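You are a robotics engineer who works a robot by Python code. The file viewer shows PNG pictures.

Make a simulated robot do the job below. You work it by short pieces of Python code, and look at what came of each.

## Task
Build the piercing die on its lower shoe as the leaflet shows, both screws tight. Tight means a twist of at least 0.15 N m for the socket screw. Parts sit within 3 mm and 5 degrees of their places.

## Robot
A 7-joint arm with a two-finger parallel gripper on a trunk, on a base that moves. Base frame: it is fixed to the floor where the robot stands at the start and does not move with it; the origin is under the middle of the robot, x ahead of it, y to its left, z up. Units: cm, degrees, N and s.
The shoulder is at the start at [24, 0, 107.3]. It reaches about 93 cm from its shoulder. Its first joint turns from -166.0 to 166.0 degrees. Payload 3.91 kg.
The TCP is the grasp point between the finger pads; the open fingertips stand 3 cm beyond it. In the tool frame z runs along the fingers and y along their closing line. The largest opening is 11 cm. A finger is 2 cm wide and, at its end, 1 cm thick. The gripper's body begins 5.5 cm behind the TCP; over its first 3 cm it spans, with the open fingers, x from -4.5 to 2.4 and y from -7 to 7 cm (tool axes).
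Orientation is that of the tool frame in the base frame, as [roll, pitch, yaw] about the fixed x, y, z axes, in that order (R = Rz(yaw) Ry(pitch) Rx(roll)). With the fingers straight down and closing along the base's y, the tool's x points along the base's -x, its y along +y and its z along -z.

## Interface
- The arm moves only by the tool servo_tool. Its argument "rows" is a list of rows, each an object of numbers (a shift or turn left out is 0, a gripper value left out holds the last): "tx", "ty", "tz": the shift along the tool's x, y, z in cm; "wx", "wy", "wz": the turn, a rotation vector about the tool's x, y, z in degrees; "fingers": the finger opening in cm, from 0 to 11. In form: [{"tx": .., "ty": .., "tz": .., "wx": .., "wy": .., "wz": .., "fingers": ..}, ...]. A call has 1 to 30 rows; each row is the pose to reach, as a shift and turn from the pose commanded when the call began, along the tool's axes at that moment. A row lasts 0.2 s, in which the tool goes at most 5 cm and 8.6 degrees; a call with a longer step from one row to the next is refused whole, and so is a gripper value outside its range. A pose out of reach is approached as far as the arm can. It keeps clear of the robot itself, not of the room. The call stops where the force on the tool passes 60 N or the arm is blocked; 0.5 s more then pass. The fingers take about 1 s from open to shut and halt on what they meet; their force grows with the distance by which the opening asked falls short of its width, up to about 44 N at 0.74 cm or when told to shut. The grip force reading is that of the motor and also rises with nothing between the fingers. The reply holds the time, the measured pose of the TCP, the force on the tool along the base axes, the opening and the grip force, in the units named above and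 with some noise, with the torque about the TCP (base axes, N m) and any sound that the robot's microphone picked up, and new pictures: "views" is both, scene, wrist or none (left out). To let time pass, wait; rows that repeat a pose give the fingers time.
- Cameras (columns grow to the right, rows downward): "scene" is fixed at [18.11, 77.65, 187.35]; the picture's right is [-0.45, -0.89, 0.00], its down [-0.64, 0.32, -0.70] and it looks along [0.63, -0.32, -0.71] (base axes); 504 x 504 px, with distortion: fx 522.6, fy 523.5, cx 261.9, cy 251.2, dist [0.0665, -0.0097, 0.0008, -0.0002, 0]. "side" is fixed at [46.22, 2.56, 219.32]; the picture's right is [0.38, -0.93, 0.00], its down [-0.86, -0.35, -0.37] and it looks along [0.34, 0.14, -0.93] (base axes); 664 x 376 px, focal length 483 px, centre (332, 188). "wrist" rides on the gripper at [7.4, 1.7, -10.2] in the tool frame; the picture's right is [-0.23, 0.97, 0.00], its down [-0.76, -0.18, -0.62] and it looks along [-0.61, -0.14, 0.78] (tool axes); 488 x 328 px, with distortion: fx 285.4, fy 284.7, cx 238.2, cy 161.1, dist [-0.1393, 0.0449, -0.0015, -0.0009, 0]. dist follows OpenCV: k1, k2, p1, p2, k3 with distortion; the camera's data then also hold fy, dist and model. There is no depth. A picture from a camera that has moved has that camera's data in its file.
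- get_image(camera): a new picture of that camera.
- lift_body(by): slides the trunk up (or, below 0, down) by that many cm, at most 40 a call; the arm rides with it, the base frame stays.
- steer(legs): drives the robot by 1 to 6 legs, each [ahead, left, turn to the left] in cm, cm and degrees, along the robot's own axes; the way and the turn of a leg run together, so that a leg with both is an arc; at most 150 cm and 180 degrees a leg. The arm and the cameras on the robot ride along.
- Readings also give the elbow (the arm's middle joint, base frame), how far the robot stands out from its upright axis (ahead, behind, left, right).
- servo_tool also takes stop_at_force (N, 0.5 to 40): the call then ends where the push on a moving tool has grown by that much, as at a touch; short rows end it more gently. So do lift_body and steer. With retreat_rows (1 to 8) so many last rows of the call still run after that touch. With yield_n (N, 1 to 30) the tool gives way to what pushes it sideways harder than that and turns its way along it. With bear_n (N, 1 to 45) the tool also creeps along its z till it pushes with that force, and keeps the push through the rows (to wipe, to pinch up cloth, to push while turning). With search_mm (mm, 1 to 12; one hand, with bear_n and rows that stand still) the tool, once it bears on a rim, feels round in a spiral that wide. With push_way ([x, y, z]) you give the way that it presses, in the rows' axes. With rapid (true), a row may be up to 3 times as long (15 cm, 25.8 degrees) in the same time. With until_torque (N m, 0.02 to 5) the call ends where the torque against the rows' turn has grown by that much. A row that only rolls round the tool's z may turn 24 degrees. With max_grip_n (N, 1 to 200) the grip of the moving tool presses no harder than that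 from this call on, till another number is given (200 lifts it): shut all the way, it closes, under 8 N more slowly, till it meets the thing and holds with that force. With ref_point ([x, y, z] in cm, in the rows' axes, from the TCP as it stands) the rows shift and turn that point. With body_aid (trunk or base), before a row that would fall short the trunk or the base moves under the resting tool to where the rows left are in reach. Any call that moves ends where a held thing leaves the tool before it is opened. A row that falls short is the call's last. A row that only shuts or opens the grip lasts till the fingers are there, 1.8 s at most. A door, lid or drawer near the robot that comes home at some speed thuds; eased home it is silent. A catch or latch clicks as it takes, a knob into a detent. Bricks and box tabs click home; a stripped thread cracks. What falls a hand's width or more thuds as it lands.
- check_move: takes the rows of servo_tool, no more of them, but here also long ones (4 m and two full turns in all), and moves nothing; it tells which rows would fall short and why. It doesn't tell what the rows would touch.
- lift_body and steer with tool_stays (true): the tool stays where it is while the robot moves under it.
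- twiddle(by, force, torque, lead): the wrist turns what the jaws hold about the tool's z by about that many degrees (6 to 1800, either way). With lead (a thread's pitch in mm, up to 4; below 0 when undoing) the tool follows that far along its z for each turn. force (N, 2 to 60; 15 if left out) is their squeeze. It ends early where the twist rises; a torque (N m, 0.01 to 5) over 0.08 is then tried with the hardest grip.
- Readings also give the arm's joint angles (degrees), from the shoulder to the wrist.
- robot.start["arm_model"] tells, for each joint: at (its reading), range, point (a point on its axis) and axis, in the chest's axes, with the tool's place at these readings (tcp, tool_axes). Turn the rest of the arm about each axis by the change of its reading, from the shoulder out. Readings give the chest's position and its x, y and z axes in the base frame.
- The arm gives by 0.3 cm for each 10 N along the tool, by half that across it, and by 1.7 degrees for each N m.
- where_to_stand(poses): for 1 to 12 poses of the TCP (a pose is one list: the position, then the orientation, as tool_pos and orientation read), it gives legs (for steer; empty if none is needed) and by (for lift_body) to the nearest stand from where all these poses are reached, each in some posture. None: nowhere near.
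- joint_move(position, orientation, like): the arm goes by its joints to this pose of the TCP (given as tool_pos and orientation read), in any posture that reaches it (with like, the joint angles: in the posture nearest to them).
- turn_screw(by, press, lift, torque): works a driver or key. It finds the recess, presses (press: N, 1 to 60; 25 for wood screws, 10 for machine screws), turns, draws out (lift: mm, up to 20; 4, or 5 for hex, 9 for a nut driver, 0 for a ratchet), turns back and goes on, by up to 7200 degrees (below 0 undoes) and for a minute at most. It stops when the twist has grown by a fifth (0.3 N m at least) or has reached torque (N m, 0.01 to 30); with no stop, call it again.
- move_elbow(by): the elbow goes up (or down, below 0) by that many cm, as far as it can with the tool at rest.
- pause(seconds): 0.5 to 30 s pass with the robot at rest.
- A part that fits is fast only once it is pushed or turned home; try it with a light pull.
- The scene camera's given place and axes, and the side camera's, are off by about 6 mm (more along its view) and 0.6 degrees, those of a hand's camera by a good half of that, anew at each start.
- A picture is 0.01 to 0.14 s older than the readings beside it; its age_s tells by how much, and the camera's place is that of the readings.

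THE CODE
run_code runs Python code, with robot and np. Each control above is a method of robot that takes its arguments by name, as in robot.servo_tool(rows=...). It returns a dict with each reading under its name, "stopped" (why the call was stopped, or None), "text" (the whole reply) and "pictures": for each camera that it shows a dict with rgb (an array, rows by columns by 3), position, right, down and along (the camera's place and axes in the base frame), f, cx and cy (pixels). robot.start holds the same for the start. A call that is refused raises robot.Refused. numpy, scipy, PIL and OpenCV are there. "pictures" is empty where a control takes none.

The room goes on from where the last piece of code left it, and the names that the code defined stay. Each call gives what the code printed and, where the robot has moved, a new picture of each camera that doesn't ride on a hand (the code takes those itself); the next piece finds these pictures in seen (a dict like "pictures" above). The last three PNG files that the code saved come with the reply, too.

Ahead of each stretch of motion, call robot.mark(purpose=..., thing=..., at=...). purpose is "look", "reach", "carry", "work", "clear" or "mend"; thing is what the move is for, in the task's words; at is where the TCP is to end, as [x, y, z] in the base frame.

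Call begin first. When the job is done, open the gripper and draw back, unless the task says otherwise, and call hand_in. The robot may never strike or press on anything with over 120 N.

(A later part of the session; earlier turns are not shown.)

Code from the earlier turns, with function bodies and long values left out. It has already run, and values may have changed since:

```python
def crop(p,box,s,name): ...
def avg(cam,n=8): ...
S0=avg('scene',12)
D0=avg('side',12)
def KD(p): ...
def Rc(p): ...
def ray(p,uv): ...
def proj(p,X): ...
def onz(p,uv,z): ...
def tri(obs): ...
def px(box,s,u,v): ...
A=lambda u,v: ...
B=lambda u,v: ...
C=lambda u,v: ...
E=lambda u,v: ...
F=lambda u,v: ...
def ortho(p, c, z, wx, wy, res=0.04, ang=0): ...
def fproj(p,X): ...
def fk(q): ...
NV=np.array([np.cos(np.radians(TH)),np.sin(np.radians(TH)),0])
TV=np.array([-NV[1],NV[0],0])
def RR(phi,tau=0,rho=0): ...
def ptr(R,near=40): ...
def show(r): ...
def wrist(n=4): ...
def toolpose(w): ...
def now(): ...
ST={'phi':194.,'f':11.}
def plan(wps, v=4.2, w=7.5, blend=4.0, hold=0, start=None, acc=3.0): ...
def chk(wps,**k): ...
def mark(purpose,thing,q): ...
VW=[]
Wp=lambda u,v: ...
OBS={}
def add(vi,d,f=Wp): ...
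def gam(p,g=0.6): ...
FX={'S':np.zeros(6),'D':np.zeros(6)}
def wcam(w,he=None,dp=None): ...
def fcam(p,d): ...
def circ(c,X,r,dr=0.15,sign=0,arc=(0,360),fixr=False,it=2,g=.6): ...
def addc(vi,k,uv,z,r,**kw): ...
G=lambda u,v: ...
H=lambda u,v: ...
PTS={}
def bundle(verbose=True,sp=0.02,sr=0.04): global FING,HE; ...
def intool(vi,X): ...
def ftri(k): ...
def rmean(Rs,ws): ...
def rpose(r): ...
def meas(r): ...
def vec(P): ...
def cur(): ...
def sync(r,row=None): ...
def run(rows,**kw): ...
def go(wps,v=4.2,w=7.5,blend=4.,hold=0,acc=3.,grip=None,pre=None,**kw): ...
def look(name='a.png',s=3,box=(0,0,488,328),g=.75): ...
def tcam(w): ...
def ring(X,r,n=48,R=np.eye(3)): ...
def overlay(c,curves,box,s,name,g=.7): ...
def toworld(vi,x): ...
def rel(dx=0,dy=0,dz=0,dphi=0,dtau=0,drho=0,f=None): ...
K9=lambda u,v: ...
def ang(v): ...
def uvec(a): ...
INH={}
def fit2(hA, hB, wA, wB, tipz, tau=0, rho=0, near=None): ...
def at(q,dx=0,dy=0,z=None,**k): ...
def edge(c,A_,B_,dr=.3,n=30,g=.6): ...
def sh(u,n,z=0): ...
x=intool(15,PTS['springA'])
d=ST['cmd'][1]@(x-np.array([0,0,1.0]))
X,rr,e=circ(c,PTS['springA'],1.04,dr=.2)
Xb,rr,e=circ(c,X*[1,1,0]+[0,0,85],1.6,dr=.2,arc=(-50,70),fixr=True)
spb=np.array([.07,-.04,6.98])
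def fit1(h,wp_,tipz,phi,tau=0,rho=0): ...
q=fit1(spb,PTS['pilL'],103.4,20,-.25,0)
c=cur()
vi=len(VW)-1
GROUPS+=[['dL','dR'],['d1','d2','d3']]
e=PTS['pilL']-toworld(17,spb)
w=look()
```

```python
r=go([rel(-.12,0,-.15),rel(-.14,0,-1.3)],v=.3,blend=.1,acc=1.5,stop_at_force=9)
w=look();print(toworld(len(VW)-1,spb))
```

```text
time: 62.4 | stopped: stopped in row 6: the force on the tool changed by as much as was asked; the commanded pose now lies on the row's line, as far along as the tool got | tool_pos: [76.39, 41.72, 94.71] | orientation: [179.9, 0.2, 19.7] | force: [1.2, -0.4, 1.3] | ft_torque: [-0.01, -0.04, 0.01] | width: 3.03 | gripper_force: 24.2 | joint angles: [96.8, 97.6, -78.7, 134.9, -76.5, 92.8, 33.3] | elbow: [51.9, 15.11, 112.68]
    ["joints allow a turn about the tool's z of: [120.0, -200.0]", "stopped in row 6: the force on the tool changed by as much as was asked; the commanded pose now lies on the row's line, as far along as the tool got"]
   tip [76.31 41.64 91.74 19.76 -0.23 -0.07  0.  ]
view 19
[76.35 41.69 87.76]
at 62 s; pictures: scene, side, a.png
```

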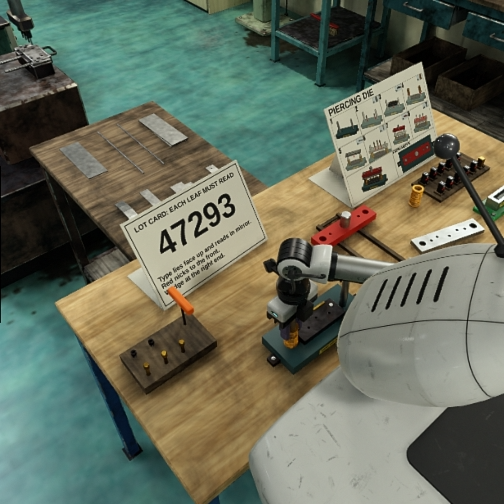

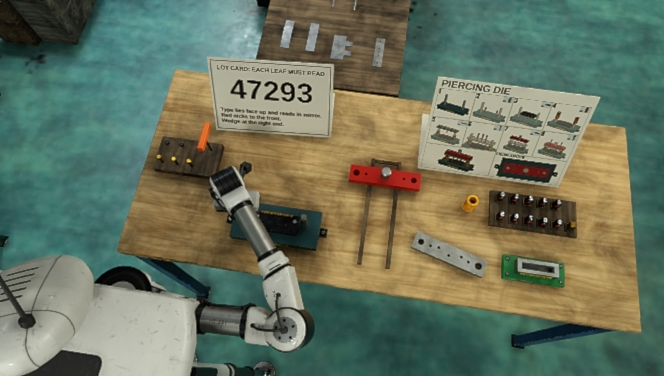

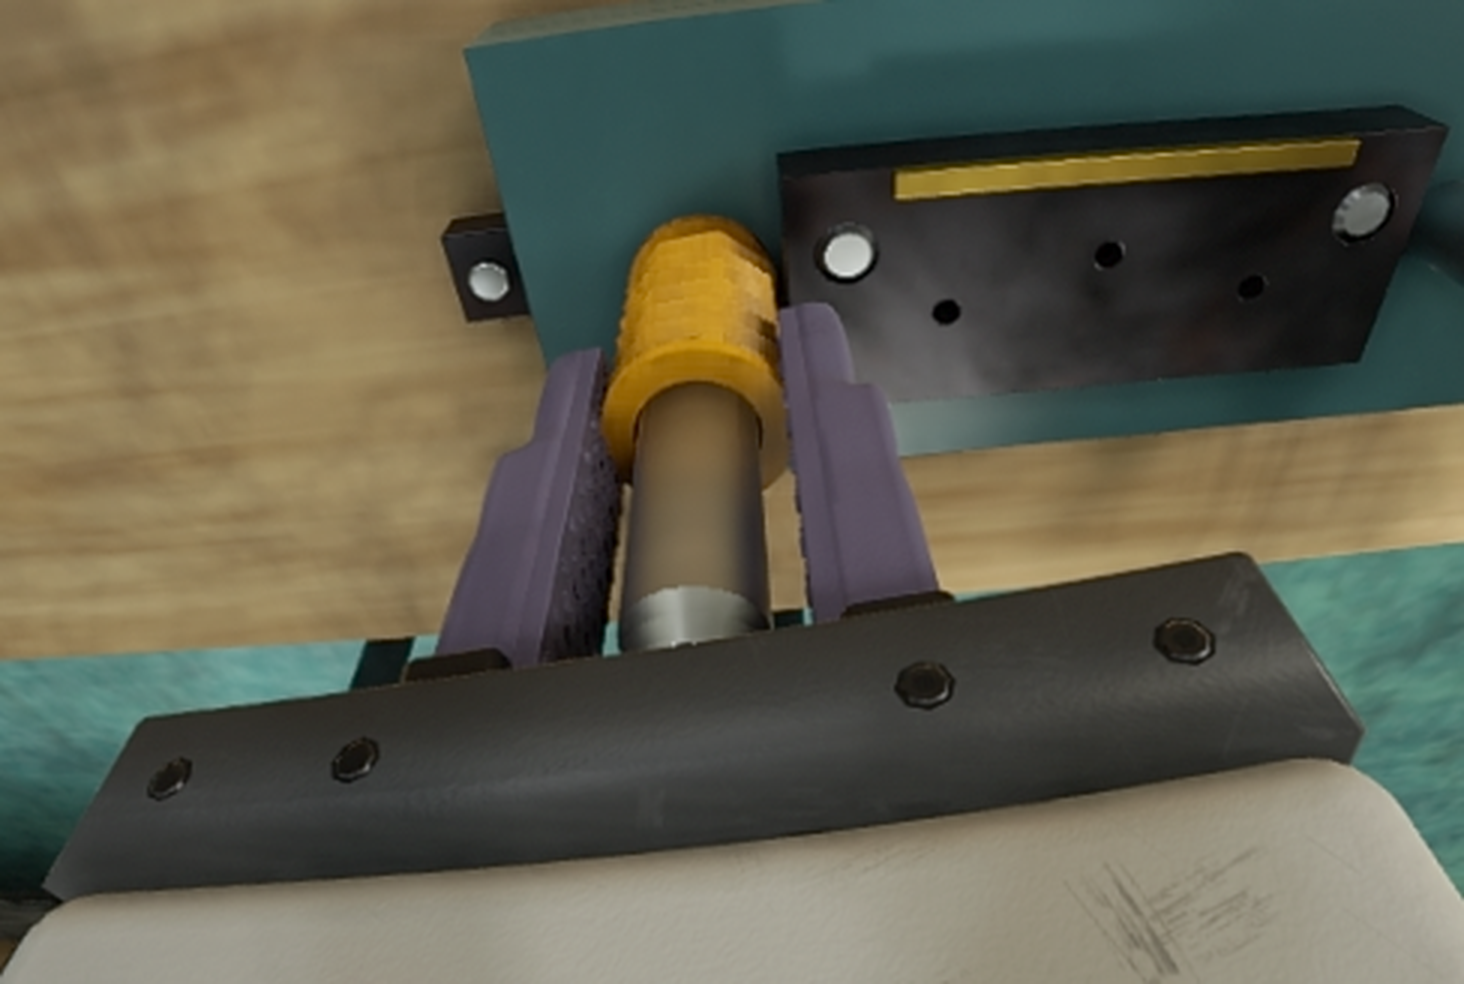

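```python
c=cur();mark('clear','spring',at(c,z=102))
r=go([at(c,z=102,f=4.6)],pre=4.6)
sB=ftri('springB');print(sB)
mark('reach','second spring',[sB[0],sB[1],89,0,0,0,5])
r=robot.steer(legs=[[-3.5,-29.2,0]]);sync(r);print(r['robot x, y, heading'],r['chest position'])
shd=np.array(r['chest position'])+10*np.array(r['chest axes'][0]);print(shd,shd@NV,shd@TV)
wp=[[sB[0],sB[1],100,-5,0,0,5],[sB[0],sB[1],92.8,-5,0,0,5]]
chk(wp,blend=5)
```

```text
time: 64.4 | stopped: None | tool_pos: [76.11, 41.53, 104.96] | orientation: [179.9, 0.2, 19.7] | force: [0.2, -0.2, -0.4] | ft_torque: [0.04, 0.0, 0.01] | width: 4.56 | gripper_force: 0.1 | joint angles: [96.6, 104.5, -64.8, 128.3, -62.7, 100.0, 31.5] | elbow: [51.94, 16.39, 117.59]
    ["joints allow a turn about the tool's z of: [40.0, -210.0]"]
   meas-cmd [-0.16 -0.11 -0.05] [-0.02 -0.04  0.05] read-cam [-0.1  -0.03  0.02]
   tip [ 76.21  41.57 101.97  19.8   -0.21  -0.1    4.6 ]
[104.84 -16.22  90.83]
time: 67.4 | stopped: None | tool_pos: [79.95, 12.61, 105.06] | orientation: [179.9, 0.3, 19.8] | force: [1.1, -0.7, -0.5] | ft_torque: [-0.01, -0.01, 0.02] | width: 4.56 | gripper_force: 0.1 | joint angles: [96.6, 104.4, -64.9, 128.3, -62.7, 99.9, 31.5] | elbow: [55.44, -12.92, 117.74]
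   tip [ 79.95  12.6  102.03  19.85  -0.35  -0.1    4.6 ]
[24.22, 14.92, 13.9] [38.25, 18.45, 107.33]
[ 47.95  20.87 107.33] 51.50002094803755 9.103077630762725
14 every row is in reach
at 67 s; pictures: scene, side
```

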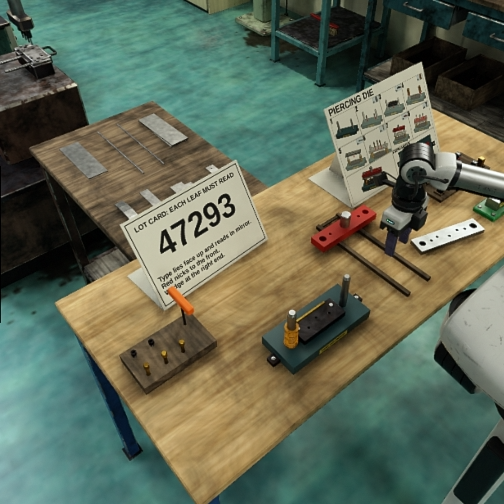

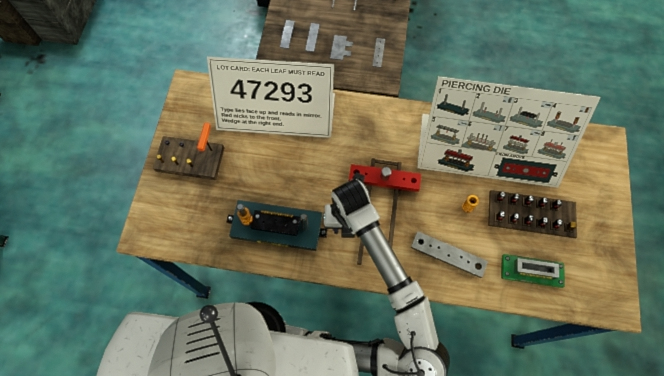

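```python
r=go(wp,blend=5)
w=look()
```

```text
time: 70.6 | stopped: None | tool_pos: [104.85, -16.41, 95.73] | orientation: [179.9, -0.1, -5.1] | force: [0.0, 0.8, 0.0] | ft_torque: [0.0, 0.0, 0.0] | width: 4.87 | gripper_force: 0.0 | joint angles: [72.0, 98.5, -90.6, 49.1, -83.2, 95.0, -3.5] | elbow: [69.64, -7.25, 112.55]
    ["joints allow a turn about the tool's z of: [180.0, -160.0]"]
   meas-cmd [-0.03 -0.15  0.03] [-0.09 -0.03 -0.09] read-cam [ 0.08 -0.08 -0.2 ]
   tip [104.82 -16.32  92.82  -5.07   0.03  -0.07   5.  ]
view 20
at 71 s; pictures: scene, side, a.png
```

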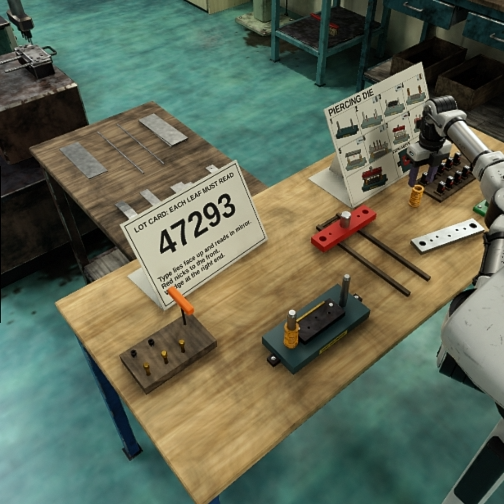

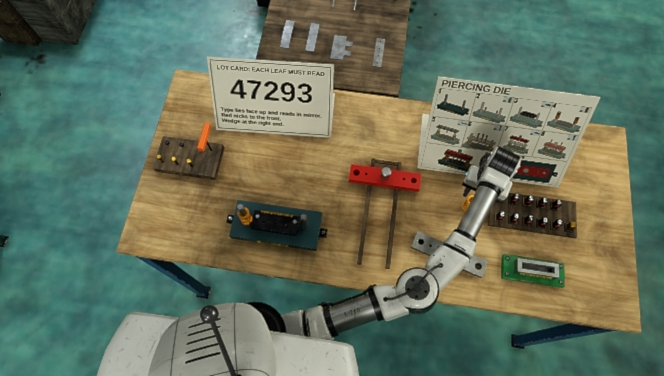

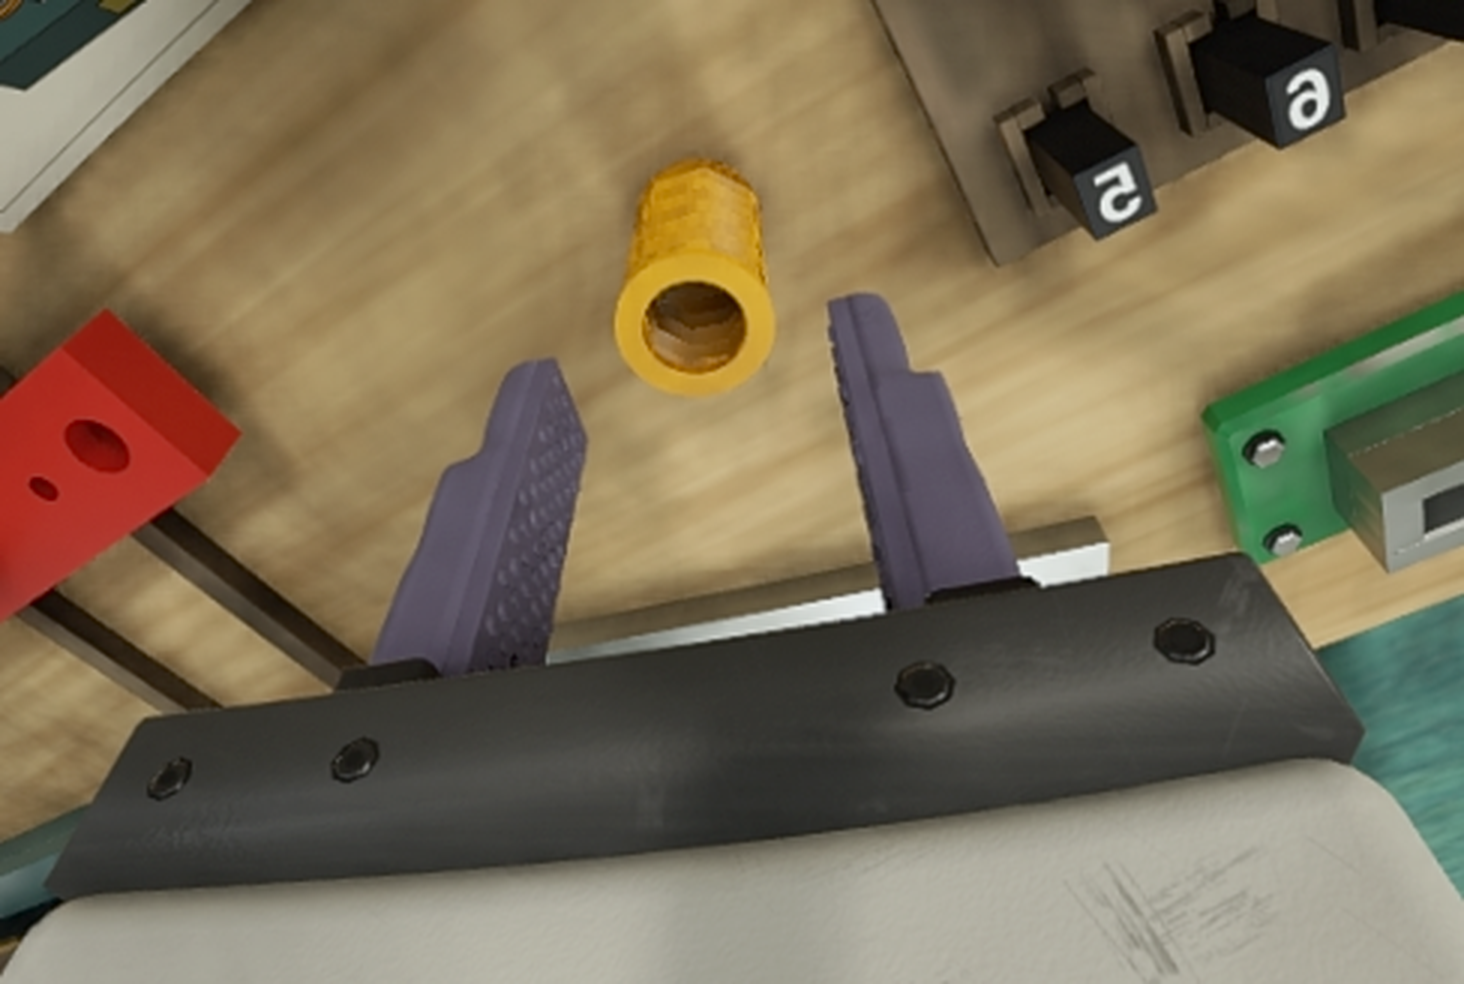

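```python
c=wcam(VW[20])
print('inner',circ(c,onz(c,Wp(694,326),91),1.03,dr=.15))
X=addc(20,'springB',Wp(694,326),91,1.6,dr=.15)
zr=ftri('redR')[2]
addc(20,'redR',Wp(97,446),zr,.97,dr=.15);addc(20,'redsR',Wp(43,489),zr,.45,dr=.12)
GROUPS+=[['springA','springB'],['redR','redsR','redL','redsL']]
bundle(['springB','springA','redR','redsR'],sp=.07,sr=.08)
x=intool(20,PTS['springB']);print(x);assert np.linalg.norm(x[:2])<.7
d=ST['cmd'][1]@(x-np.array([0,0,1.0]));q=rel(*d);mark('reach','second spring',q)
r=go([rel(d[0],d[1],-1.2),q],v=1.7,blend=.6,acc=2,hold=1,grip=0)
assert 2.9<r['width']<3.2
w=look('b.png',box=(140,30,340,200),s=5);vi=len(VW)-1
c=wcam(w);X,rr,e=circ(c,PTS['springB'],1.04,dr=.2);print(X,rr,e,intool(vi,X))
Xb,rr,e=circ(c,X*[1,1,0]+[0,0,85],1.6,dr=.2,arc=(-75,45),fixr=True);print(Xb,e,intool(vi,Xb))
spb=intool(vi,(Xb+X)/2*[1,1,0]+[0,0,85]);assert np.linalg.norm(spb[:2])<.3
q=fit1(spb,PTS['pilR'],102.7,-5,0,0);c=cur()
mark('carry','second spring',at(q,z=91.7))
r=go([at(c,z=100),at(q,z=106),q],blend=[5,2.5],hold=1)
w=look();vi=len(VW)-1;print(toworld(vi,spb),PTS['pilR'])
```

```text
inner (array([104.86, -16.18,  91.  ]), np.float64(1.0487734036380523), np.float64(0.007308450816180478))
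20 springB [104.86 -16.18  91.  ] r 1.616 e 0.008 moved [-0.05  0.01]
20 redR [105.43   1.46  88.15] r 0.919 e 0.008 moved [-0.01  0.01]
20 redsR [104.76   4.31  88.15] r 0.421 e 0.010 moved [ 0.02 -0.03]
HE [ 0.66  0.39 -0.5   0.03 -0.1  -0.12] sd [0.04 0.03 0.09 0.1  0.12 0.08] fing [0.96 3.04 0.08]
{'S': array([-0.69,  0.22,  0.67,  0.39,  0.18,  0.29]), 'D': array([-0.3 ,  0.39,  0.26,  0.  ,  0.03, -0.08])}
{'prior': 0.53, 'fing': 0.47, 0: 1.04, 1: 0.36, 2: 0.31, 4: 0.22, 6: 0.1, 7: 0.51, 9: 0.09, 11: 0.29, 14: 0.19, 15: 0.03, 17: 0.38, 20: 0.07, 'S': 0.5, 'D': 0.7, 'g': 0.18}
springA [105.47  78.03  90.94] [0.07 0.06 0.11] 1
springB [104.83 -16.18  90.94] [0.07 0.06 0.11] 1
redR [105.47   1.29  88.28] [0.06 0.07 0.11] 1
redsR [104.81   4.1   88.29] [0.07 0.07 0.11] 1
dp rms [0.04 0.03 0.04 0.01 0.01 0.03]
[ 0.   -0.15  4.87]
time: 73.2 | stopped: None | tool_pos: [104.86, -16.0, 91.87] | orientation: [179.9, -0.1, -5.0] | force: [0.4, 0.4, 0.4] | ft_torque: [0.01, 0.0, 0.04] | width: 3.15 | gripper_force: 22.2 | joint angles: [72.6, 95.7, -92.0, 51.2, -84.5, 91.9, -2.4] | elbow: [69.46, -7.78, 110.6]
    ['mean force: [0.15, -0.04, -0.17]', "joints allow a turn about the tool's z of: [170.0, -170.0]"]
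   meas-cmd [0.01 0.09 0.05] [-0.11 -0.03  0.05] read-cam [ 0.    0.03 -0.23]
   tip [104.86 -16.05  88.97  -4.97   0.04  -0.1    0.  ]
view 21
[104.74 -16.04  90.94] 1.056214917457701 0.005353970804656161 [-0.11 -0.    1.03]
[104.75 -15.99  85.  ] 0.030881445302980204 [-0.11 -0.06  6.97]
time: 77.1 | stopped: None | tool_pos: [80.0, 25.14, 105.76] | orientation: [-180.0, -0.2, -5.0] | force: [-0.5, -0.1, -1.0] | ft_torque: [-0.02, -0.02, 0.0] | width: 3.15 | gripper_force: 21.7 | joint angles: [78.2, 110.7, -65.5, 128.7, -58.7, 94.5, 75.4] | elbow: [65.25, -7.63, 121.5]
    ["joints allow a turn about the tool's z of: [20.0, -250.0]"]
   meas-cmd [-0.31 -0.04  0.09] [ 0.06 -0.1   0.04] read-cam [-0.08  0.1  -0.07]
   tip [ 80.15  25.1  102.76  -4.97   0.07   0.06   0.  ]
view 22
[80.05 25.16 98.8 ] [80.24 25.18 98.02]
at 77 s; pictures: scene, side, b.png, a.png
```

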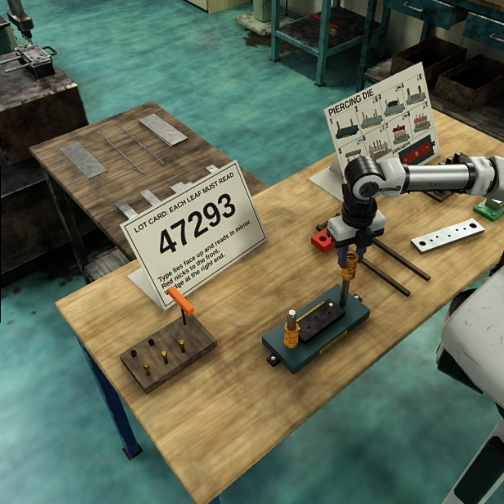

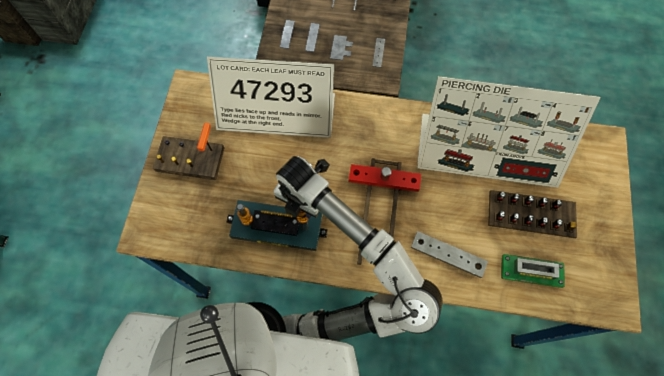

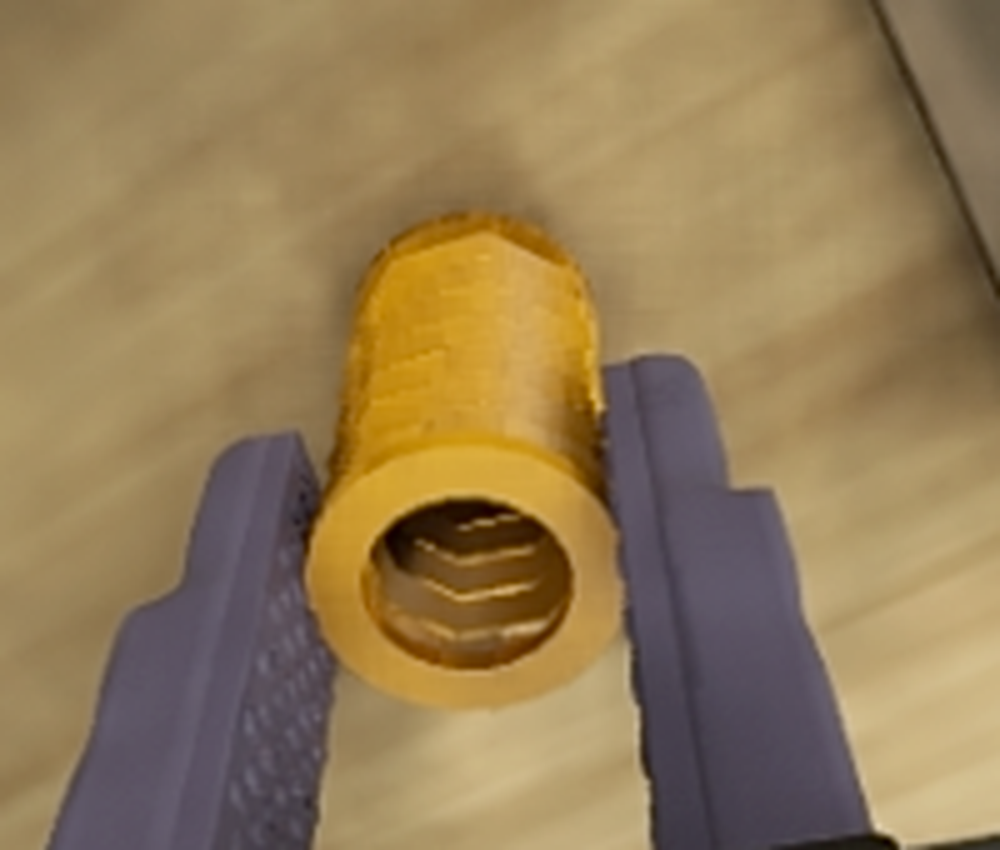

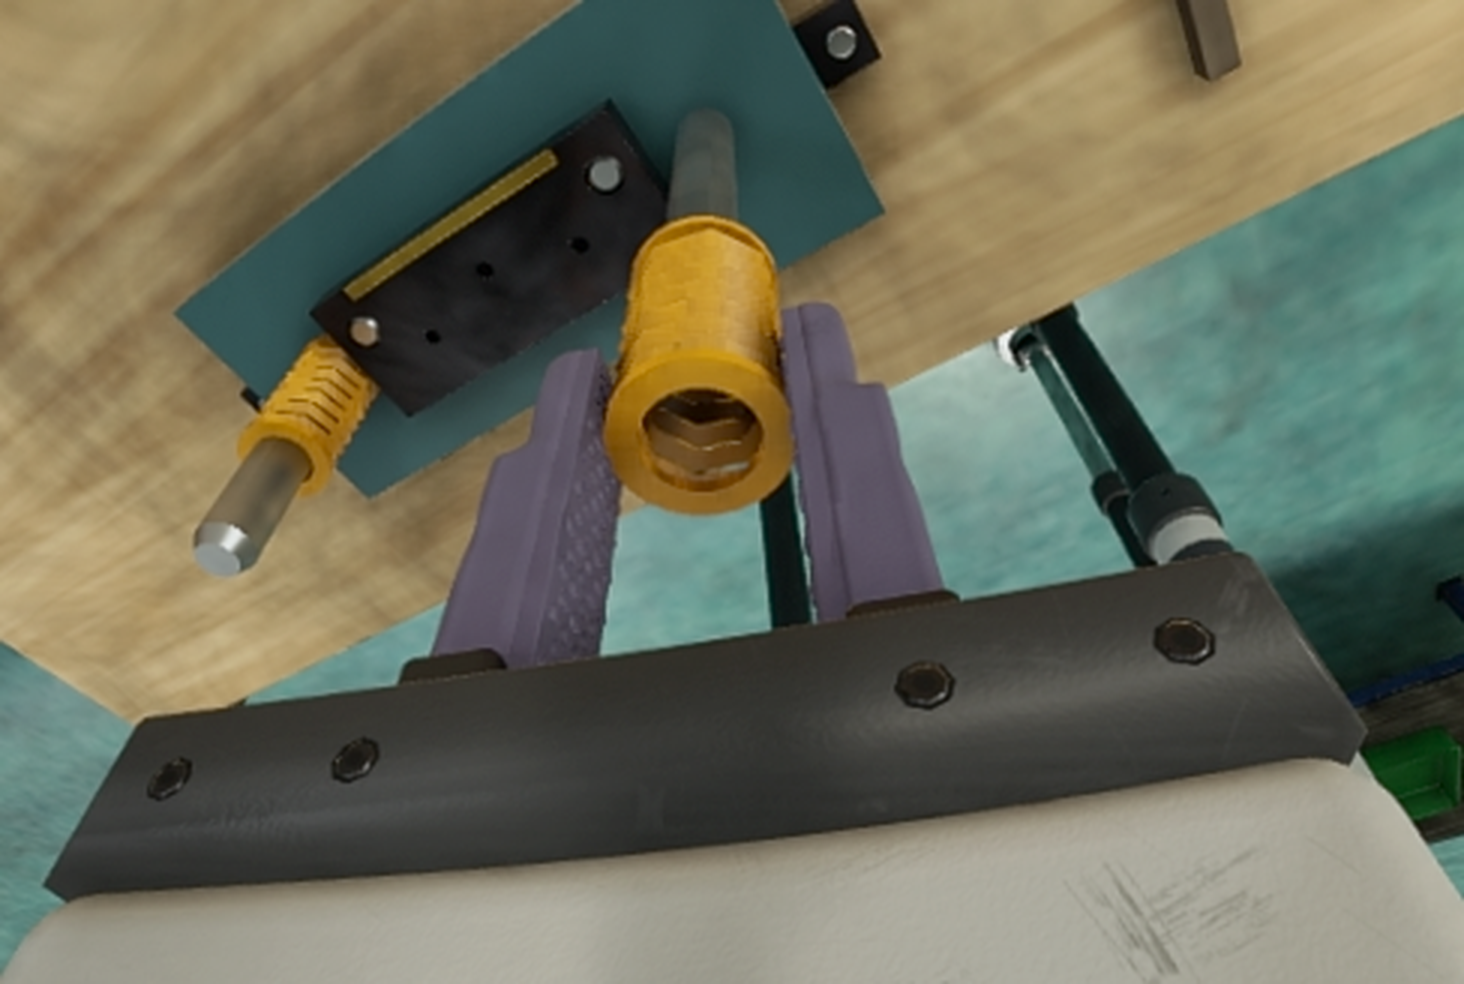

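```python
RAD={'dL':(.46,-1),'dR':(.46,-1),'d1':(.275,1),'d2':(.275,1),'d3':(.275,1),'pilL':(.68,0),'pilR':(.6,0)}
def addauto(vi,d):
    for k,uv in d.items():
        addc(vi,k,Wp(*uv) if uv is not None else PTS[k],PTS[k][2],RAD[k][0],sign=RAD[k][1],dr=.1 if RAD[k][1] else .07)
addauto(22,{'dL':(364,330),'dR':(604,173),'d1':(432,336),'d2':(485,270),'d3':(579,245),'pilL':(217,559)})
add(22,{'shoeFR':(885,212),'shoeFL':(370,498),'shoeBL':(174,314)})
bundle(['pilL','pilR','dL','dR'],sp=.07,sr=.08)
e=PTS['pilR']-toworld(22,spb);print(e,VW[22]['dp'])
assert np.linalg.norm(e[:2])<.4
e*=.75
r=go([rel(e[0],e[1],-.3),rel(e[0],e[1],-11.5)],v=.5,blend=.2,acc=2,stop_at_force=10)
w=look();print(toworld(len(VW)-1,spb))
```

```text
22 dL [78.04 38.94 89.18] r 0.563 e 0.020 moved [-0.03  0.02]
22 dR [80.44 28.47 89.18] r 0.476 e 0.008 moved [-0.08  0.02]
22 d1 [76.99 36.66 89.11] r 0.251 e 0.005 moved [-0.01 -0.01]
22 d2 [78.72 33.65 89.12] r 0.263 e 0.010 moved [0.03 0.01]
22 d3 [78.48 30.17 89.12] r 0.278 e 0.010 moved [-0.   -0.02]
22 pilL [76.37 41.67 98.72] r 0.698 e 0.020 moved [-0.02  0.03]
HE [ 0.65  0.39 -0.48  0.06 -0.11 -0.12] sd [0.04 0.03 0.09 0.09 0.11 0.08] fing [0.96 3.04 0.07]
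{'S': array([-0.78,  0.19,  0.62,  0.4 ,  0.16,  0.31]), 'D': array([-0.34,  0.35,  0.22,  0.01,  0.01, -0.06])}
{'prior': 0.57, 'fing': 0.49, 0: 1.12, 1: 0.35, 2: 0.28, 4: 0.22, 6: 0.11, 7: 0.53, 9: 0.07, 11: 0.29, 14: 0.18, 15: 0.03, 17: 0.41, 20: 0.07, 22: 0.69, 'S': 0.48, 'D': 0.7, 'g': 0.21}
pilL [76.31 41.71 98.68] [0.03 0.04 0.1 ] 3
pilR [80.23 25.17 97.98] [0.03 0.04 0.1 ] 2
dL [77.99 38.91 89.27] [0.04 0.04 0.11] 3
dR [80.45 28.43 89.28] [0.03 0.03 0.11] 3
dp rms [0.04 0.03 0.06 0.01 0.01 0.03]
[ 0.2   0.03 -0.83] [-0.01 -0.02  0.02  0.02  0.01  0.02]
time: 82.8 | stopped: stopped in row 25: the force on the tool changed by as much as was asked; the commanded pose now lies on the row's line, as far along as the tool got | tool_pos: [80.53, 25.16, 94.67] | orientation: [-180.0, -0.2, -5.0] | force: [-0.2, -0.1, 1.0] | ft_torque: [0.01, 0.01, -0.01] | width: 3.15 | gripper_force: 22.0 | joint angles: [76.8, 105.2, -81.4, 135.6, -73.4, 84.9, 78.3] | elbow: [66.65, -8.2, 117.49]
    ["joints allow a turn about the tool's z of: [80.0, -250.0]", "stopped in row 25: the force on the tool changed by as much as was asked; the commanded pose now lies on the row's line, as far along as the tool got"]
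   tip [80.52 25.15 91.79 -4.92  0.11  0.03  0.  ]
view 23
[80.42 25.2  87.82]
at 83 s; pictures: scene, side, a.png
```

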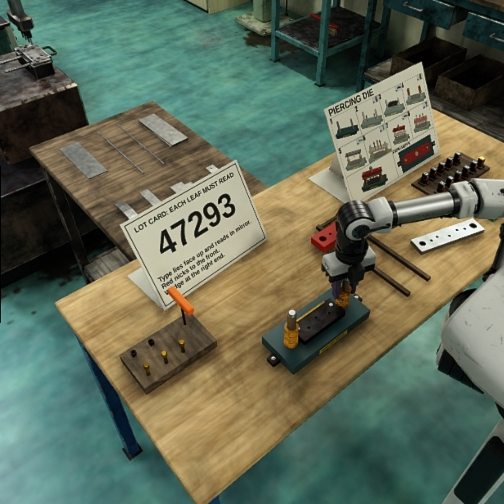

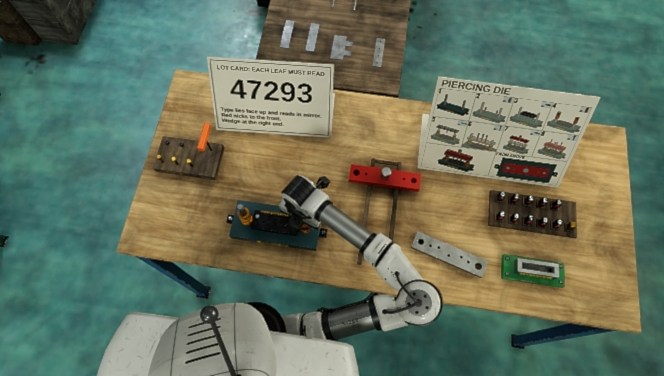

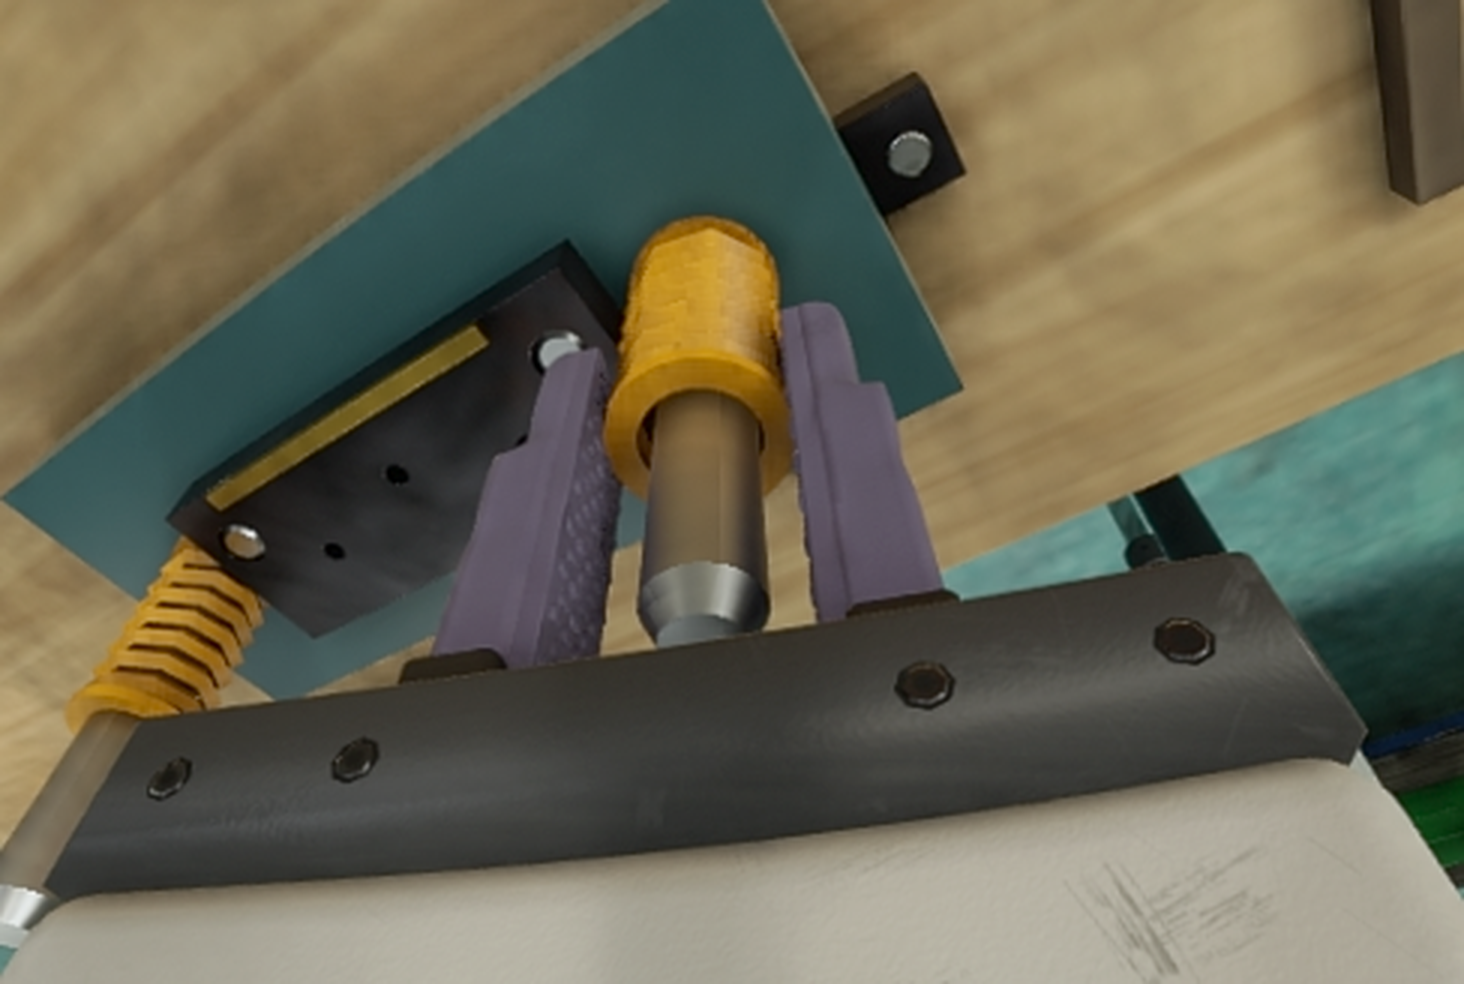

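```python
pl,pr=ftri('plL'),ftri('plR');pc=(pl+pr)/2;a=ang(pr-pl);print(pl,pr,a)
c=cur();mark('clear','second spring',c)
run([{'fingers':4.6}],max_grip_n=200)
mark('reach','punch plate',[pc[0],pc[1],85.3,a,0,0,7])
c=cur()
wp=[at(c,z=102),[pc[0],pc[1],97,a,0,0,7],[pc[0],pc[1],89.5,a,0,0,7]]
rows,Q=plan(wp,blend=[3,4]);print(Q[:7,:4]);chk(wp,blend=[3,4])
r=go(wp,blend=[3,4])
w=look()
```

```text
[89.25 -6.66 86.25] [ 88.55 -23.68  86.3 ] -92.36064426758436
time: 83.3 | stopped: None | tool_pos: [80.52, 25.16, 94.66] | orientation: [-180.0, -0.2, -4.9] | force: [0.8, -0.8, -0.1] | ft_torque: [-0.01, 0.0, -0.03] | width: 4.55 | gripper_force: 0.1 | joint angles: [76.8, 105.2, -81.4, 135.6, -73.4, 84.9, 78.3] | elbow: [66.65, -8.2, 117.49]
    ['mean force: [0.01, 0.05, 0.1]', "joints allow a turn about the tool's z of: [80.0, -250.0]"]
   meas-cmd [-0.   -0.   -0.01] [-0.   -0.    0.05] read-cam [ 0.02  0.03 -0.24]
   tip [80.52 25.15 91.78 -4.88  0.11  0.03  4.6 ]
[[ 80.52  25.15  92.75  -4.91]
 [ 80.52  25.15  95.08  -4.91]
 [ 80.52  25.15  98.79  -4.91]
 [ 80.93  23.14 101.66  -9.25]
 [ 81.64  19.75 101.33 -16.62]
 [ 82.34  16.36 100.91 -23.98]
 [ 83.05  12.96 100.49 -31.34]]
18 every row is in reach
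time: 87.3 | stopped: None | tool_pos: [89.0, -14.99, 92.31] | orientation: [179.9, 0.0, -92.4] | force: [-0.5, -0.5, -0.7] | ft_torque: [0.01, 0.01, 0.02] | width: 6.96 | gripper_force: 0.0 | joint angles: [101.7, 100.9, -92.7, 92.7, -79.2, 87.0, 96.8] | elbow: [52.88, -14.26, 113.94]
    ["joints allow a turn about the tool's z of: [70.0, -270.0]"]
   meas-cmd [ 0.04  0.09 -0.15] [ 0.02  0.14 -0.05] read-cam [ 0.12  0.17 -0.08]
   tip [ 88.92 -15.11  89.4  -92.4   -0.01  -0.11   7.  ]
view 24
at 87 s; pictures: scene, side, a.png
```

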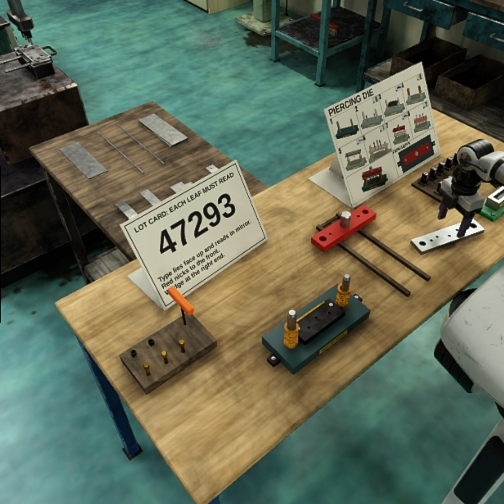

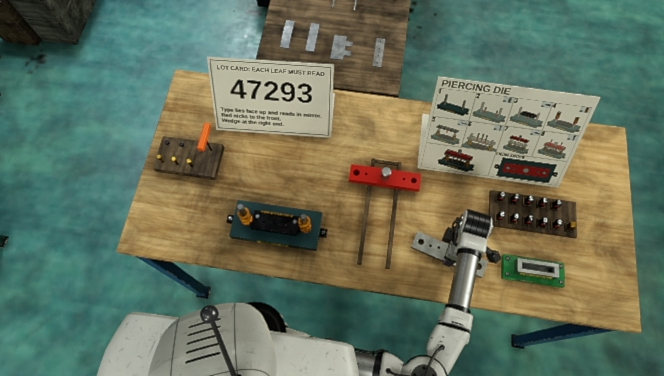

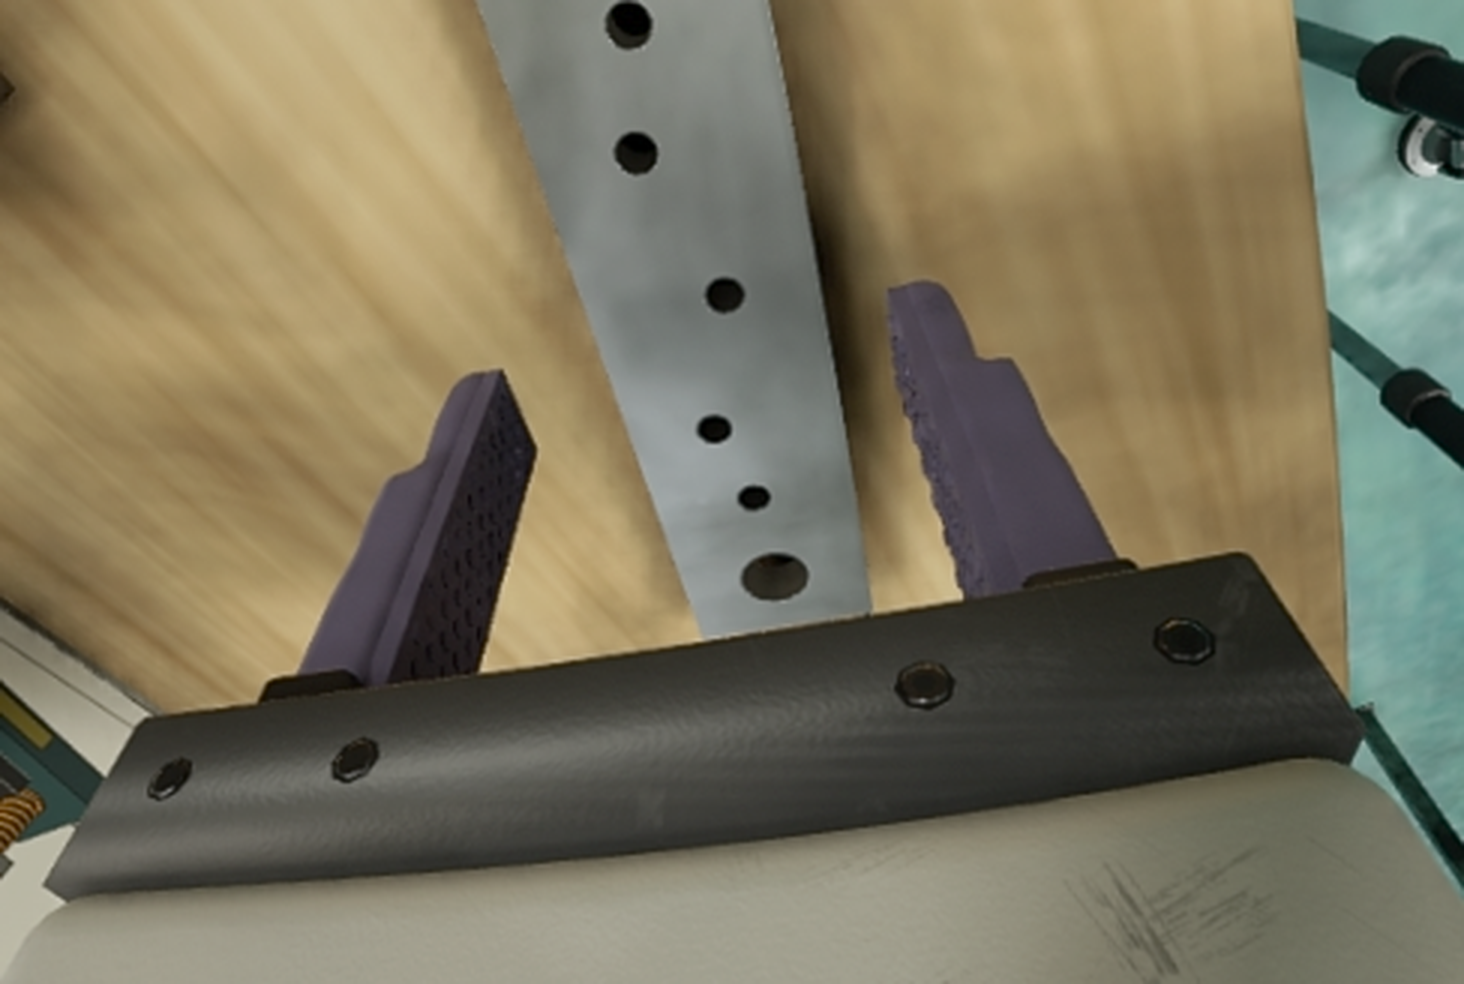

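```python
for k,uv,r_ in [('pl5',(628,25),.4),('pl4',(636,153),.38),('pl3',(724,295),.38),('pl2',(714,429),.38),('pl1',(753,497),.4),('plL',(774,576),.93)]: addc(24,k,Wp(*uv),86.3,r_,sign=1,dr=.1)
GROUPS+=[['pl1','pl2','pl3','pl4','pl5','plL']]
OBS['dL']=[o for o in OBS['dL'] if o[0]!=22]
bundle(['pl1','pl2','pl3','pl4','pl5','plL'],sp=.07,sr=.08)
for k in ['pl5','pl4','pl3','pl2','pl1','plL']: print(k,intool(24,PTS[k]))
for nm,P_ in (('S',S0),('D',D0)):
    c=fcam(P_,FX[nm])
    for k in ['plL','plR','redL','redR']: print(nm,k,circ(c,ftri(k),1.,dr=.4,sign=1,g=1))
```

```text
24 pl5 [ 88.68 -20.72  86.3 ] r 0.405 e 0.006 moved [-0.    0.01]
24 pl4 [ 89.29 -18.46  86.3 ] r 0.406 e 0.005 moved [0.01 0.01]
24 pl3 [ 88.43 -15.07  86.3 ] r 0.395 e 0.005 moved [-0.01  0.01]
24 pl2 [ 89.58 -11.79  86.3 ] r 0.389 e 0.005 moved [-0.  0.]
24 pl1 [89.18 -9.49 86.3 ] r 0.390 e 0.005 moved [-0.01  0.02]
24 plL [89.31 -6.58 86.3 ] r 0.909 e 0.008 moved [0.   0.06]
HE [ 0.65  0.38 -0.49  0.04 -0.07 -0.14] sd [0.04 0.03 0.09 0.08 0.11 0.08] fing [0.96 3.04 0.07]
{'S': array([-0.71,  0.21,  0.71,  0.4 ,  0.2 ,  0.3 ]), 'D': array([-0.33,  0.27,  0.09,  0.05, -0.01, -0.03])}
{'prior': 0.55, 'fing': 0.48, 0: 1.11, 1: 0.35, 2: 0.29, 4: 0.21, 6: 0.09, 7: 0.53, 9: 0.06, 11: 0.3, 14: 0.2, 15: 0.04, 17: 0.38, 20: 0.07, 22: 0.41, 24: 0.11, 'S': 0.46, 'D': 0.65, 'g': 0.19}
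pl5 [ 88.67 -20.74  86.3 ] [0.06 0.06 0.11] 1
pl4 [ 89.27 -18.49  86.3 ] [0.06 0.06 0.11] 1
pl3 [ 88.41 -15.1   86.3 ] [0.05 0.06 0.11] 1
pl2 [ 89.55 -11.82  86.3 ] [0.05 0.06 0.11] 1
pl1 [89.15 -9.51 86.29] [0.05 0.06 0.11] 1
plL [89.28 -6.62 86.3 ] [0.05 0.06 0.11] 1
dp rms [0.04 0.03 0.06 0.01 0.01 0.02]
pl5 [ 5.62 -0.01  6.09]
pl4 [ 3.34 -0.52  6.09]
pl3 [-0.01  0.48  6.1 ]
pl2 [-3.34 -0.52  6.09]
pl1 [-5.62 -0.03  6.1 ]
plL [-8.52 -0.03  6.09]
S plL (array([89.29, -6.63, 86.29]), np.float64(0.8818592087527926), np.float64(0.01774594605728519))
S plR (array([ 88.56, -23.62,  86.35]), np.float64(0.9716878698761118), np.float64(0.038429531429133246))
S redL (array([101.5 ,  17.93,  88.33]), np.float64(0.9876322102908167), np.float64(0.015823598953238427))
S redR (array([105.48,   1.31,  88.26]), np.float64(0.903348029743043), np.float64(0.017973569467368944))
D plL (array([89.21, -6.64, 86.29]), np.float64(0.8048499237706217), np.float64(0.019120391187954))
D plR (array([ 88.52, -23.65,  86.35]), np.float64(0.9429335779031065), np.float64(0.017201569649452686))
D redL (array([101.5 ,  17.86,  88.33]), np.float64(0.951496735632846), np.float64(0.01967714227613604))
D redR (array([105.49,   1.29,  88.26]), np.float64(0.8261956027059421), np.float64(0.013422372588792253))
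at 87 s; pictures: none, as the robot has not moved
```

```python
R=ST['cmd'][1];d=R@np.array([0,-.02,4.05]);q=rel(*d);mark('reach','punch plate',q)
r=go([q],v=1.6,acc=2,hold=1,grip=0)
w=look();vi=len(VW)-1;c=wcam(w)
for k in ['pl5','pl4','pl3','pl2','pl1']:
    X,rr,e=circ(c,PTS[k],.4,dr=.2,sign=1,fixr=True,it=3);INH[k]=intool(vi,X);print(k,X-PTS[k],round(e,3),INH[k],fproj(c,X)[0]*3)
```

```text
time: 89.7 | stopped: None | tool_pos: [88.85, -15.09, 88.19] | orientation: [180.0, 0.1, -92.4] | force: [2.0, -0.1, -0.3] | ft_torque: [-0.05, 0.14, -0.01] | width: 4.99 | gripper_force: 44.6 | joint angles: [101.6, 98.1, -95.8, 93.3, -82.1, 83.9, 97.2] | elbow: [53.04, -14.83, 112.46]
    ['mean force: [0.18, -0.21, 0.53]', "joints allow a turn about the tool's z of: [70.0, -270.0]"]
   meas-cmd [-0.1   0.01 -0.13] [0.12 0.02 0.02] read-cam [ 0.05  0.1  -0.19]
   tip [ 88.86 -15.14  85.33 -92.36  -0.1   -0.05   0.  ]
view 25
pl5 [-0.03  0.04  0.  ] 0.01 [ 5.57 -0.01  2.03] [603.56  78.81]
pl4 [-0.04  0.03  0.  ] 0.009 [ 3.3  -0.51  2.03] [615.56 235.08]
pl3 [-0.04  0.03  0.  ] 0.001 [-0.05  0.49  2.04] [726.33 399.45]
pl2 [-0.05  0.02  0.  ] 0.009 [-3.37 -0.51  2.04] [713.45 545.24]
pl1 [-0.04  0.02  0.  ] 0.016 [-5.65 -0.02  2.05] [759.47 616.55]
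at 90 s; pictures: scene, side, a.png
```

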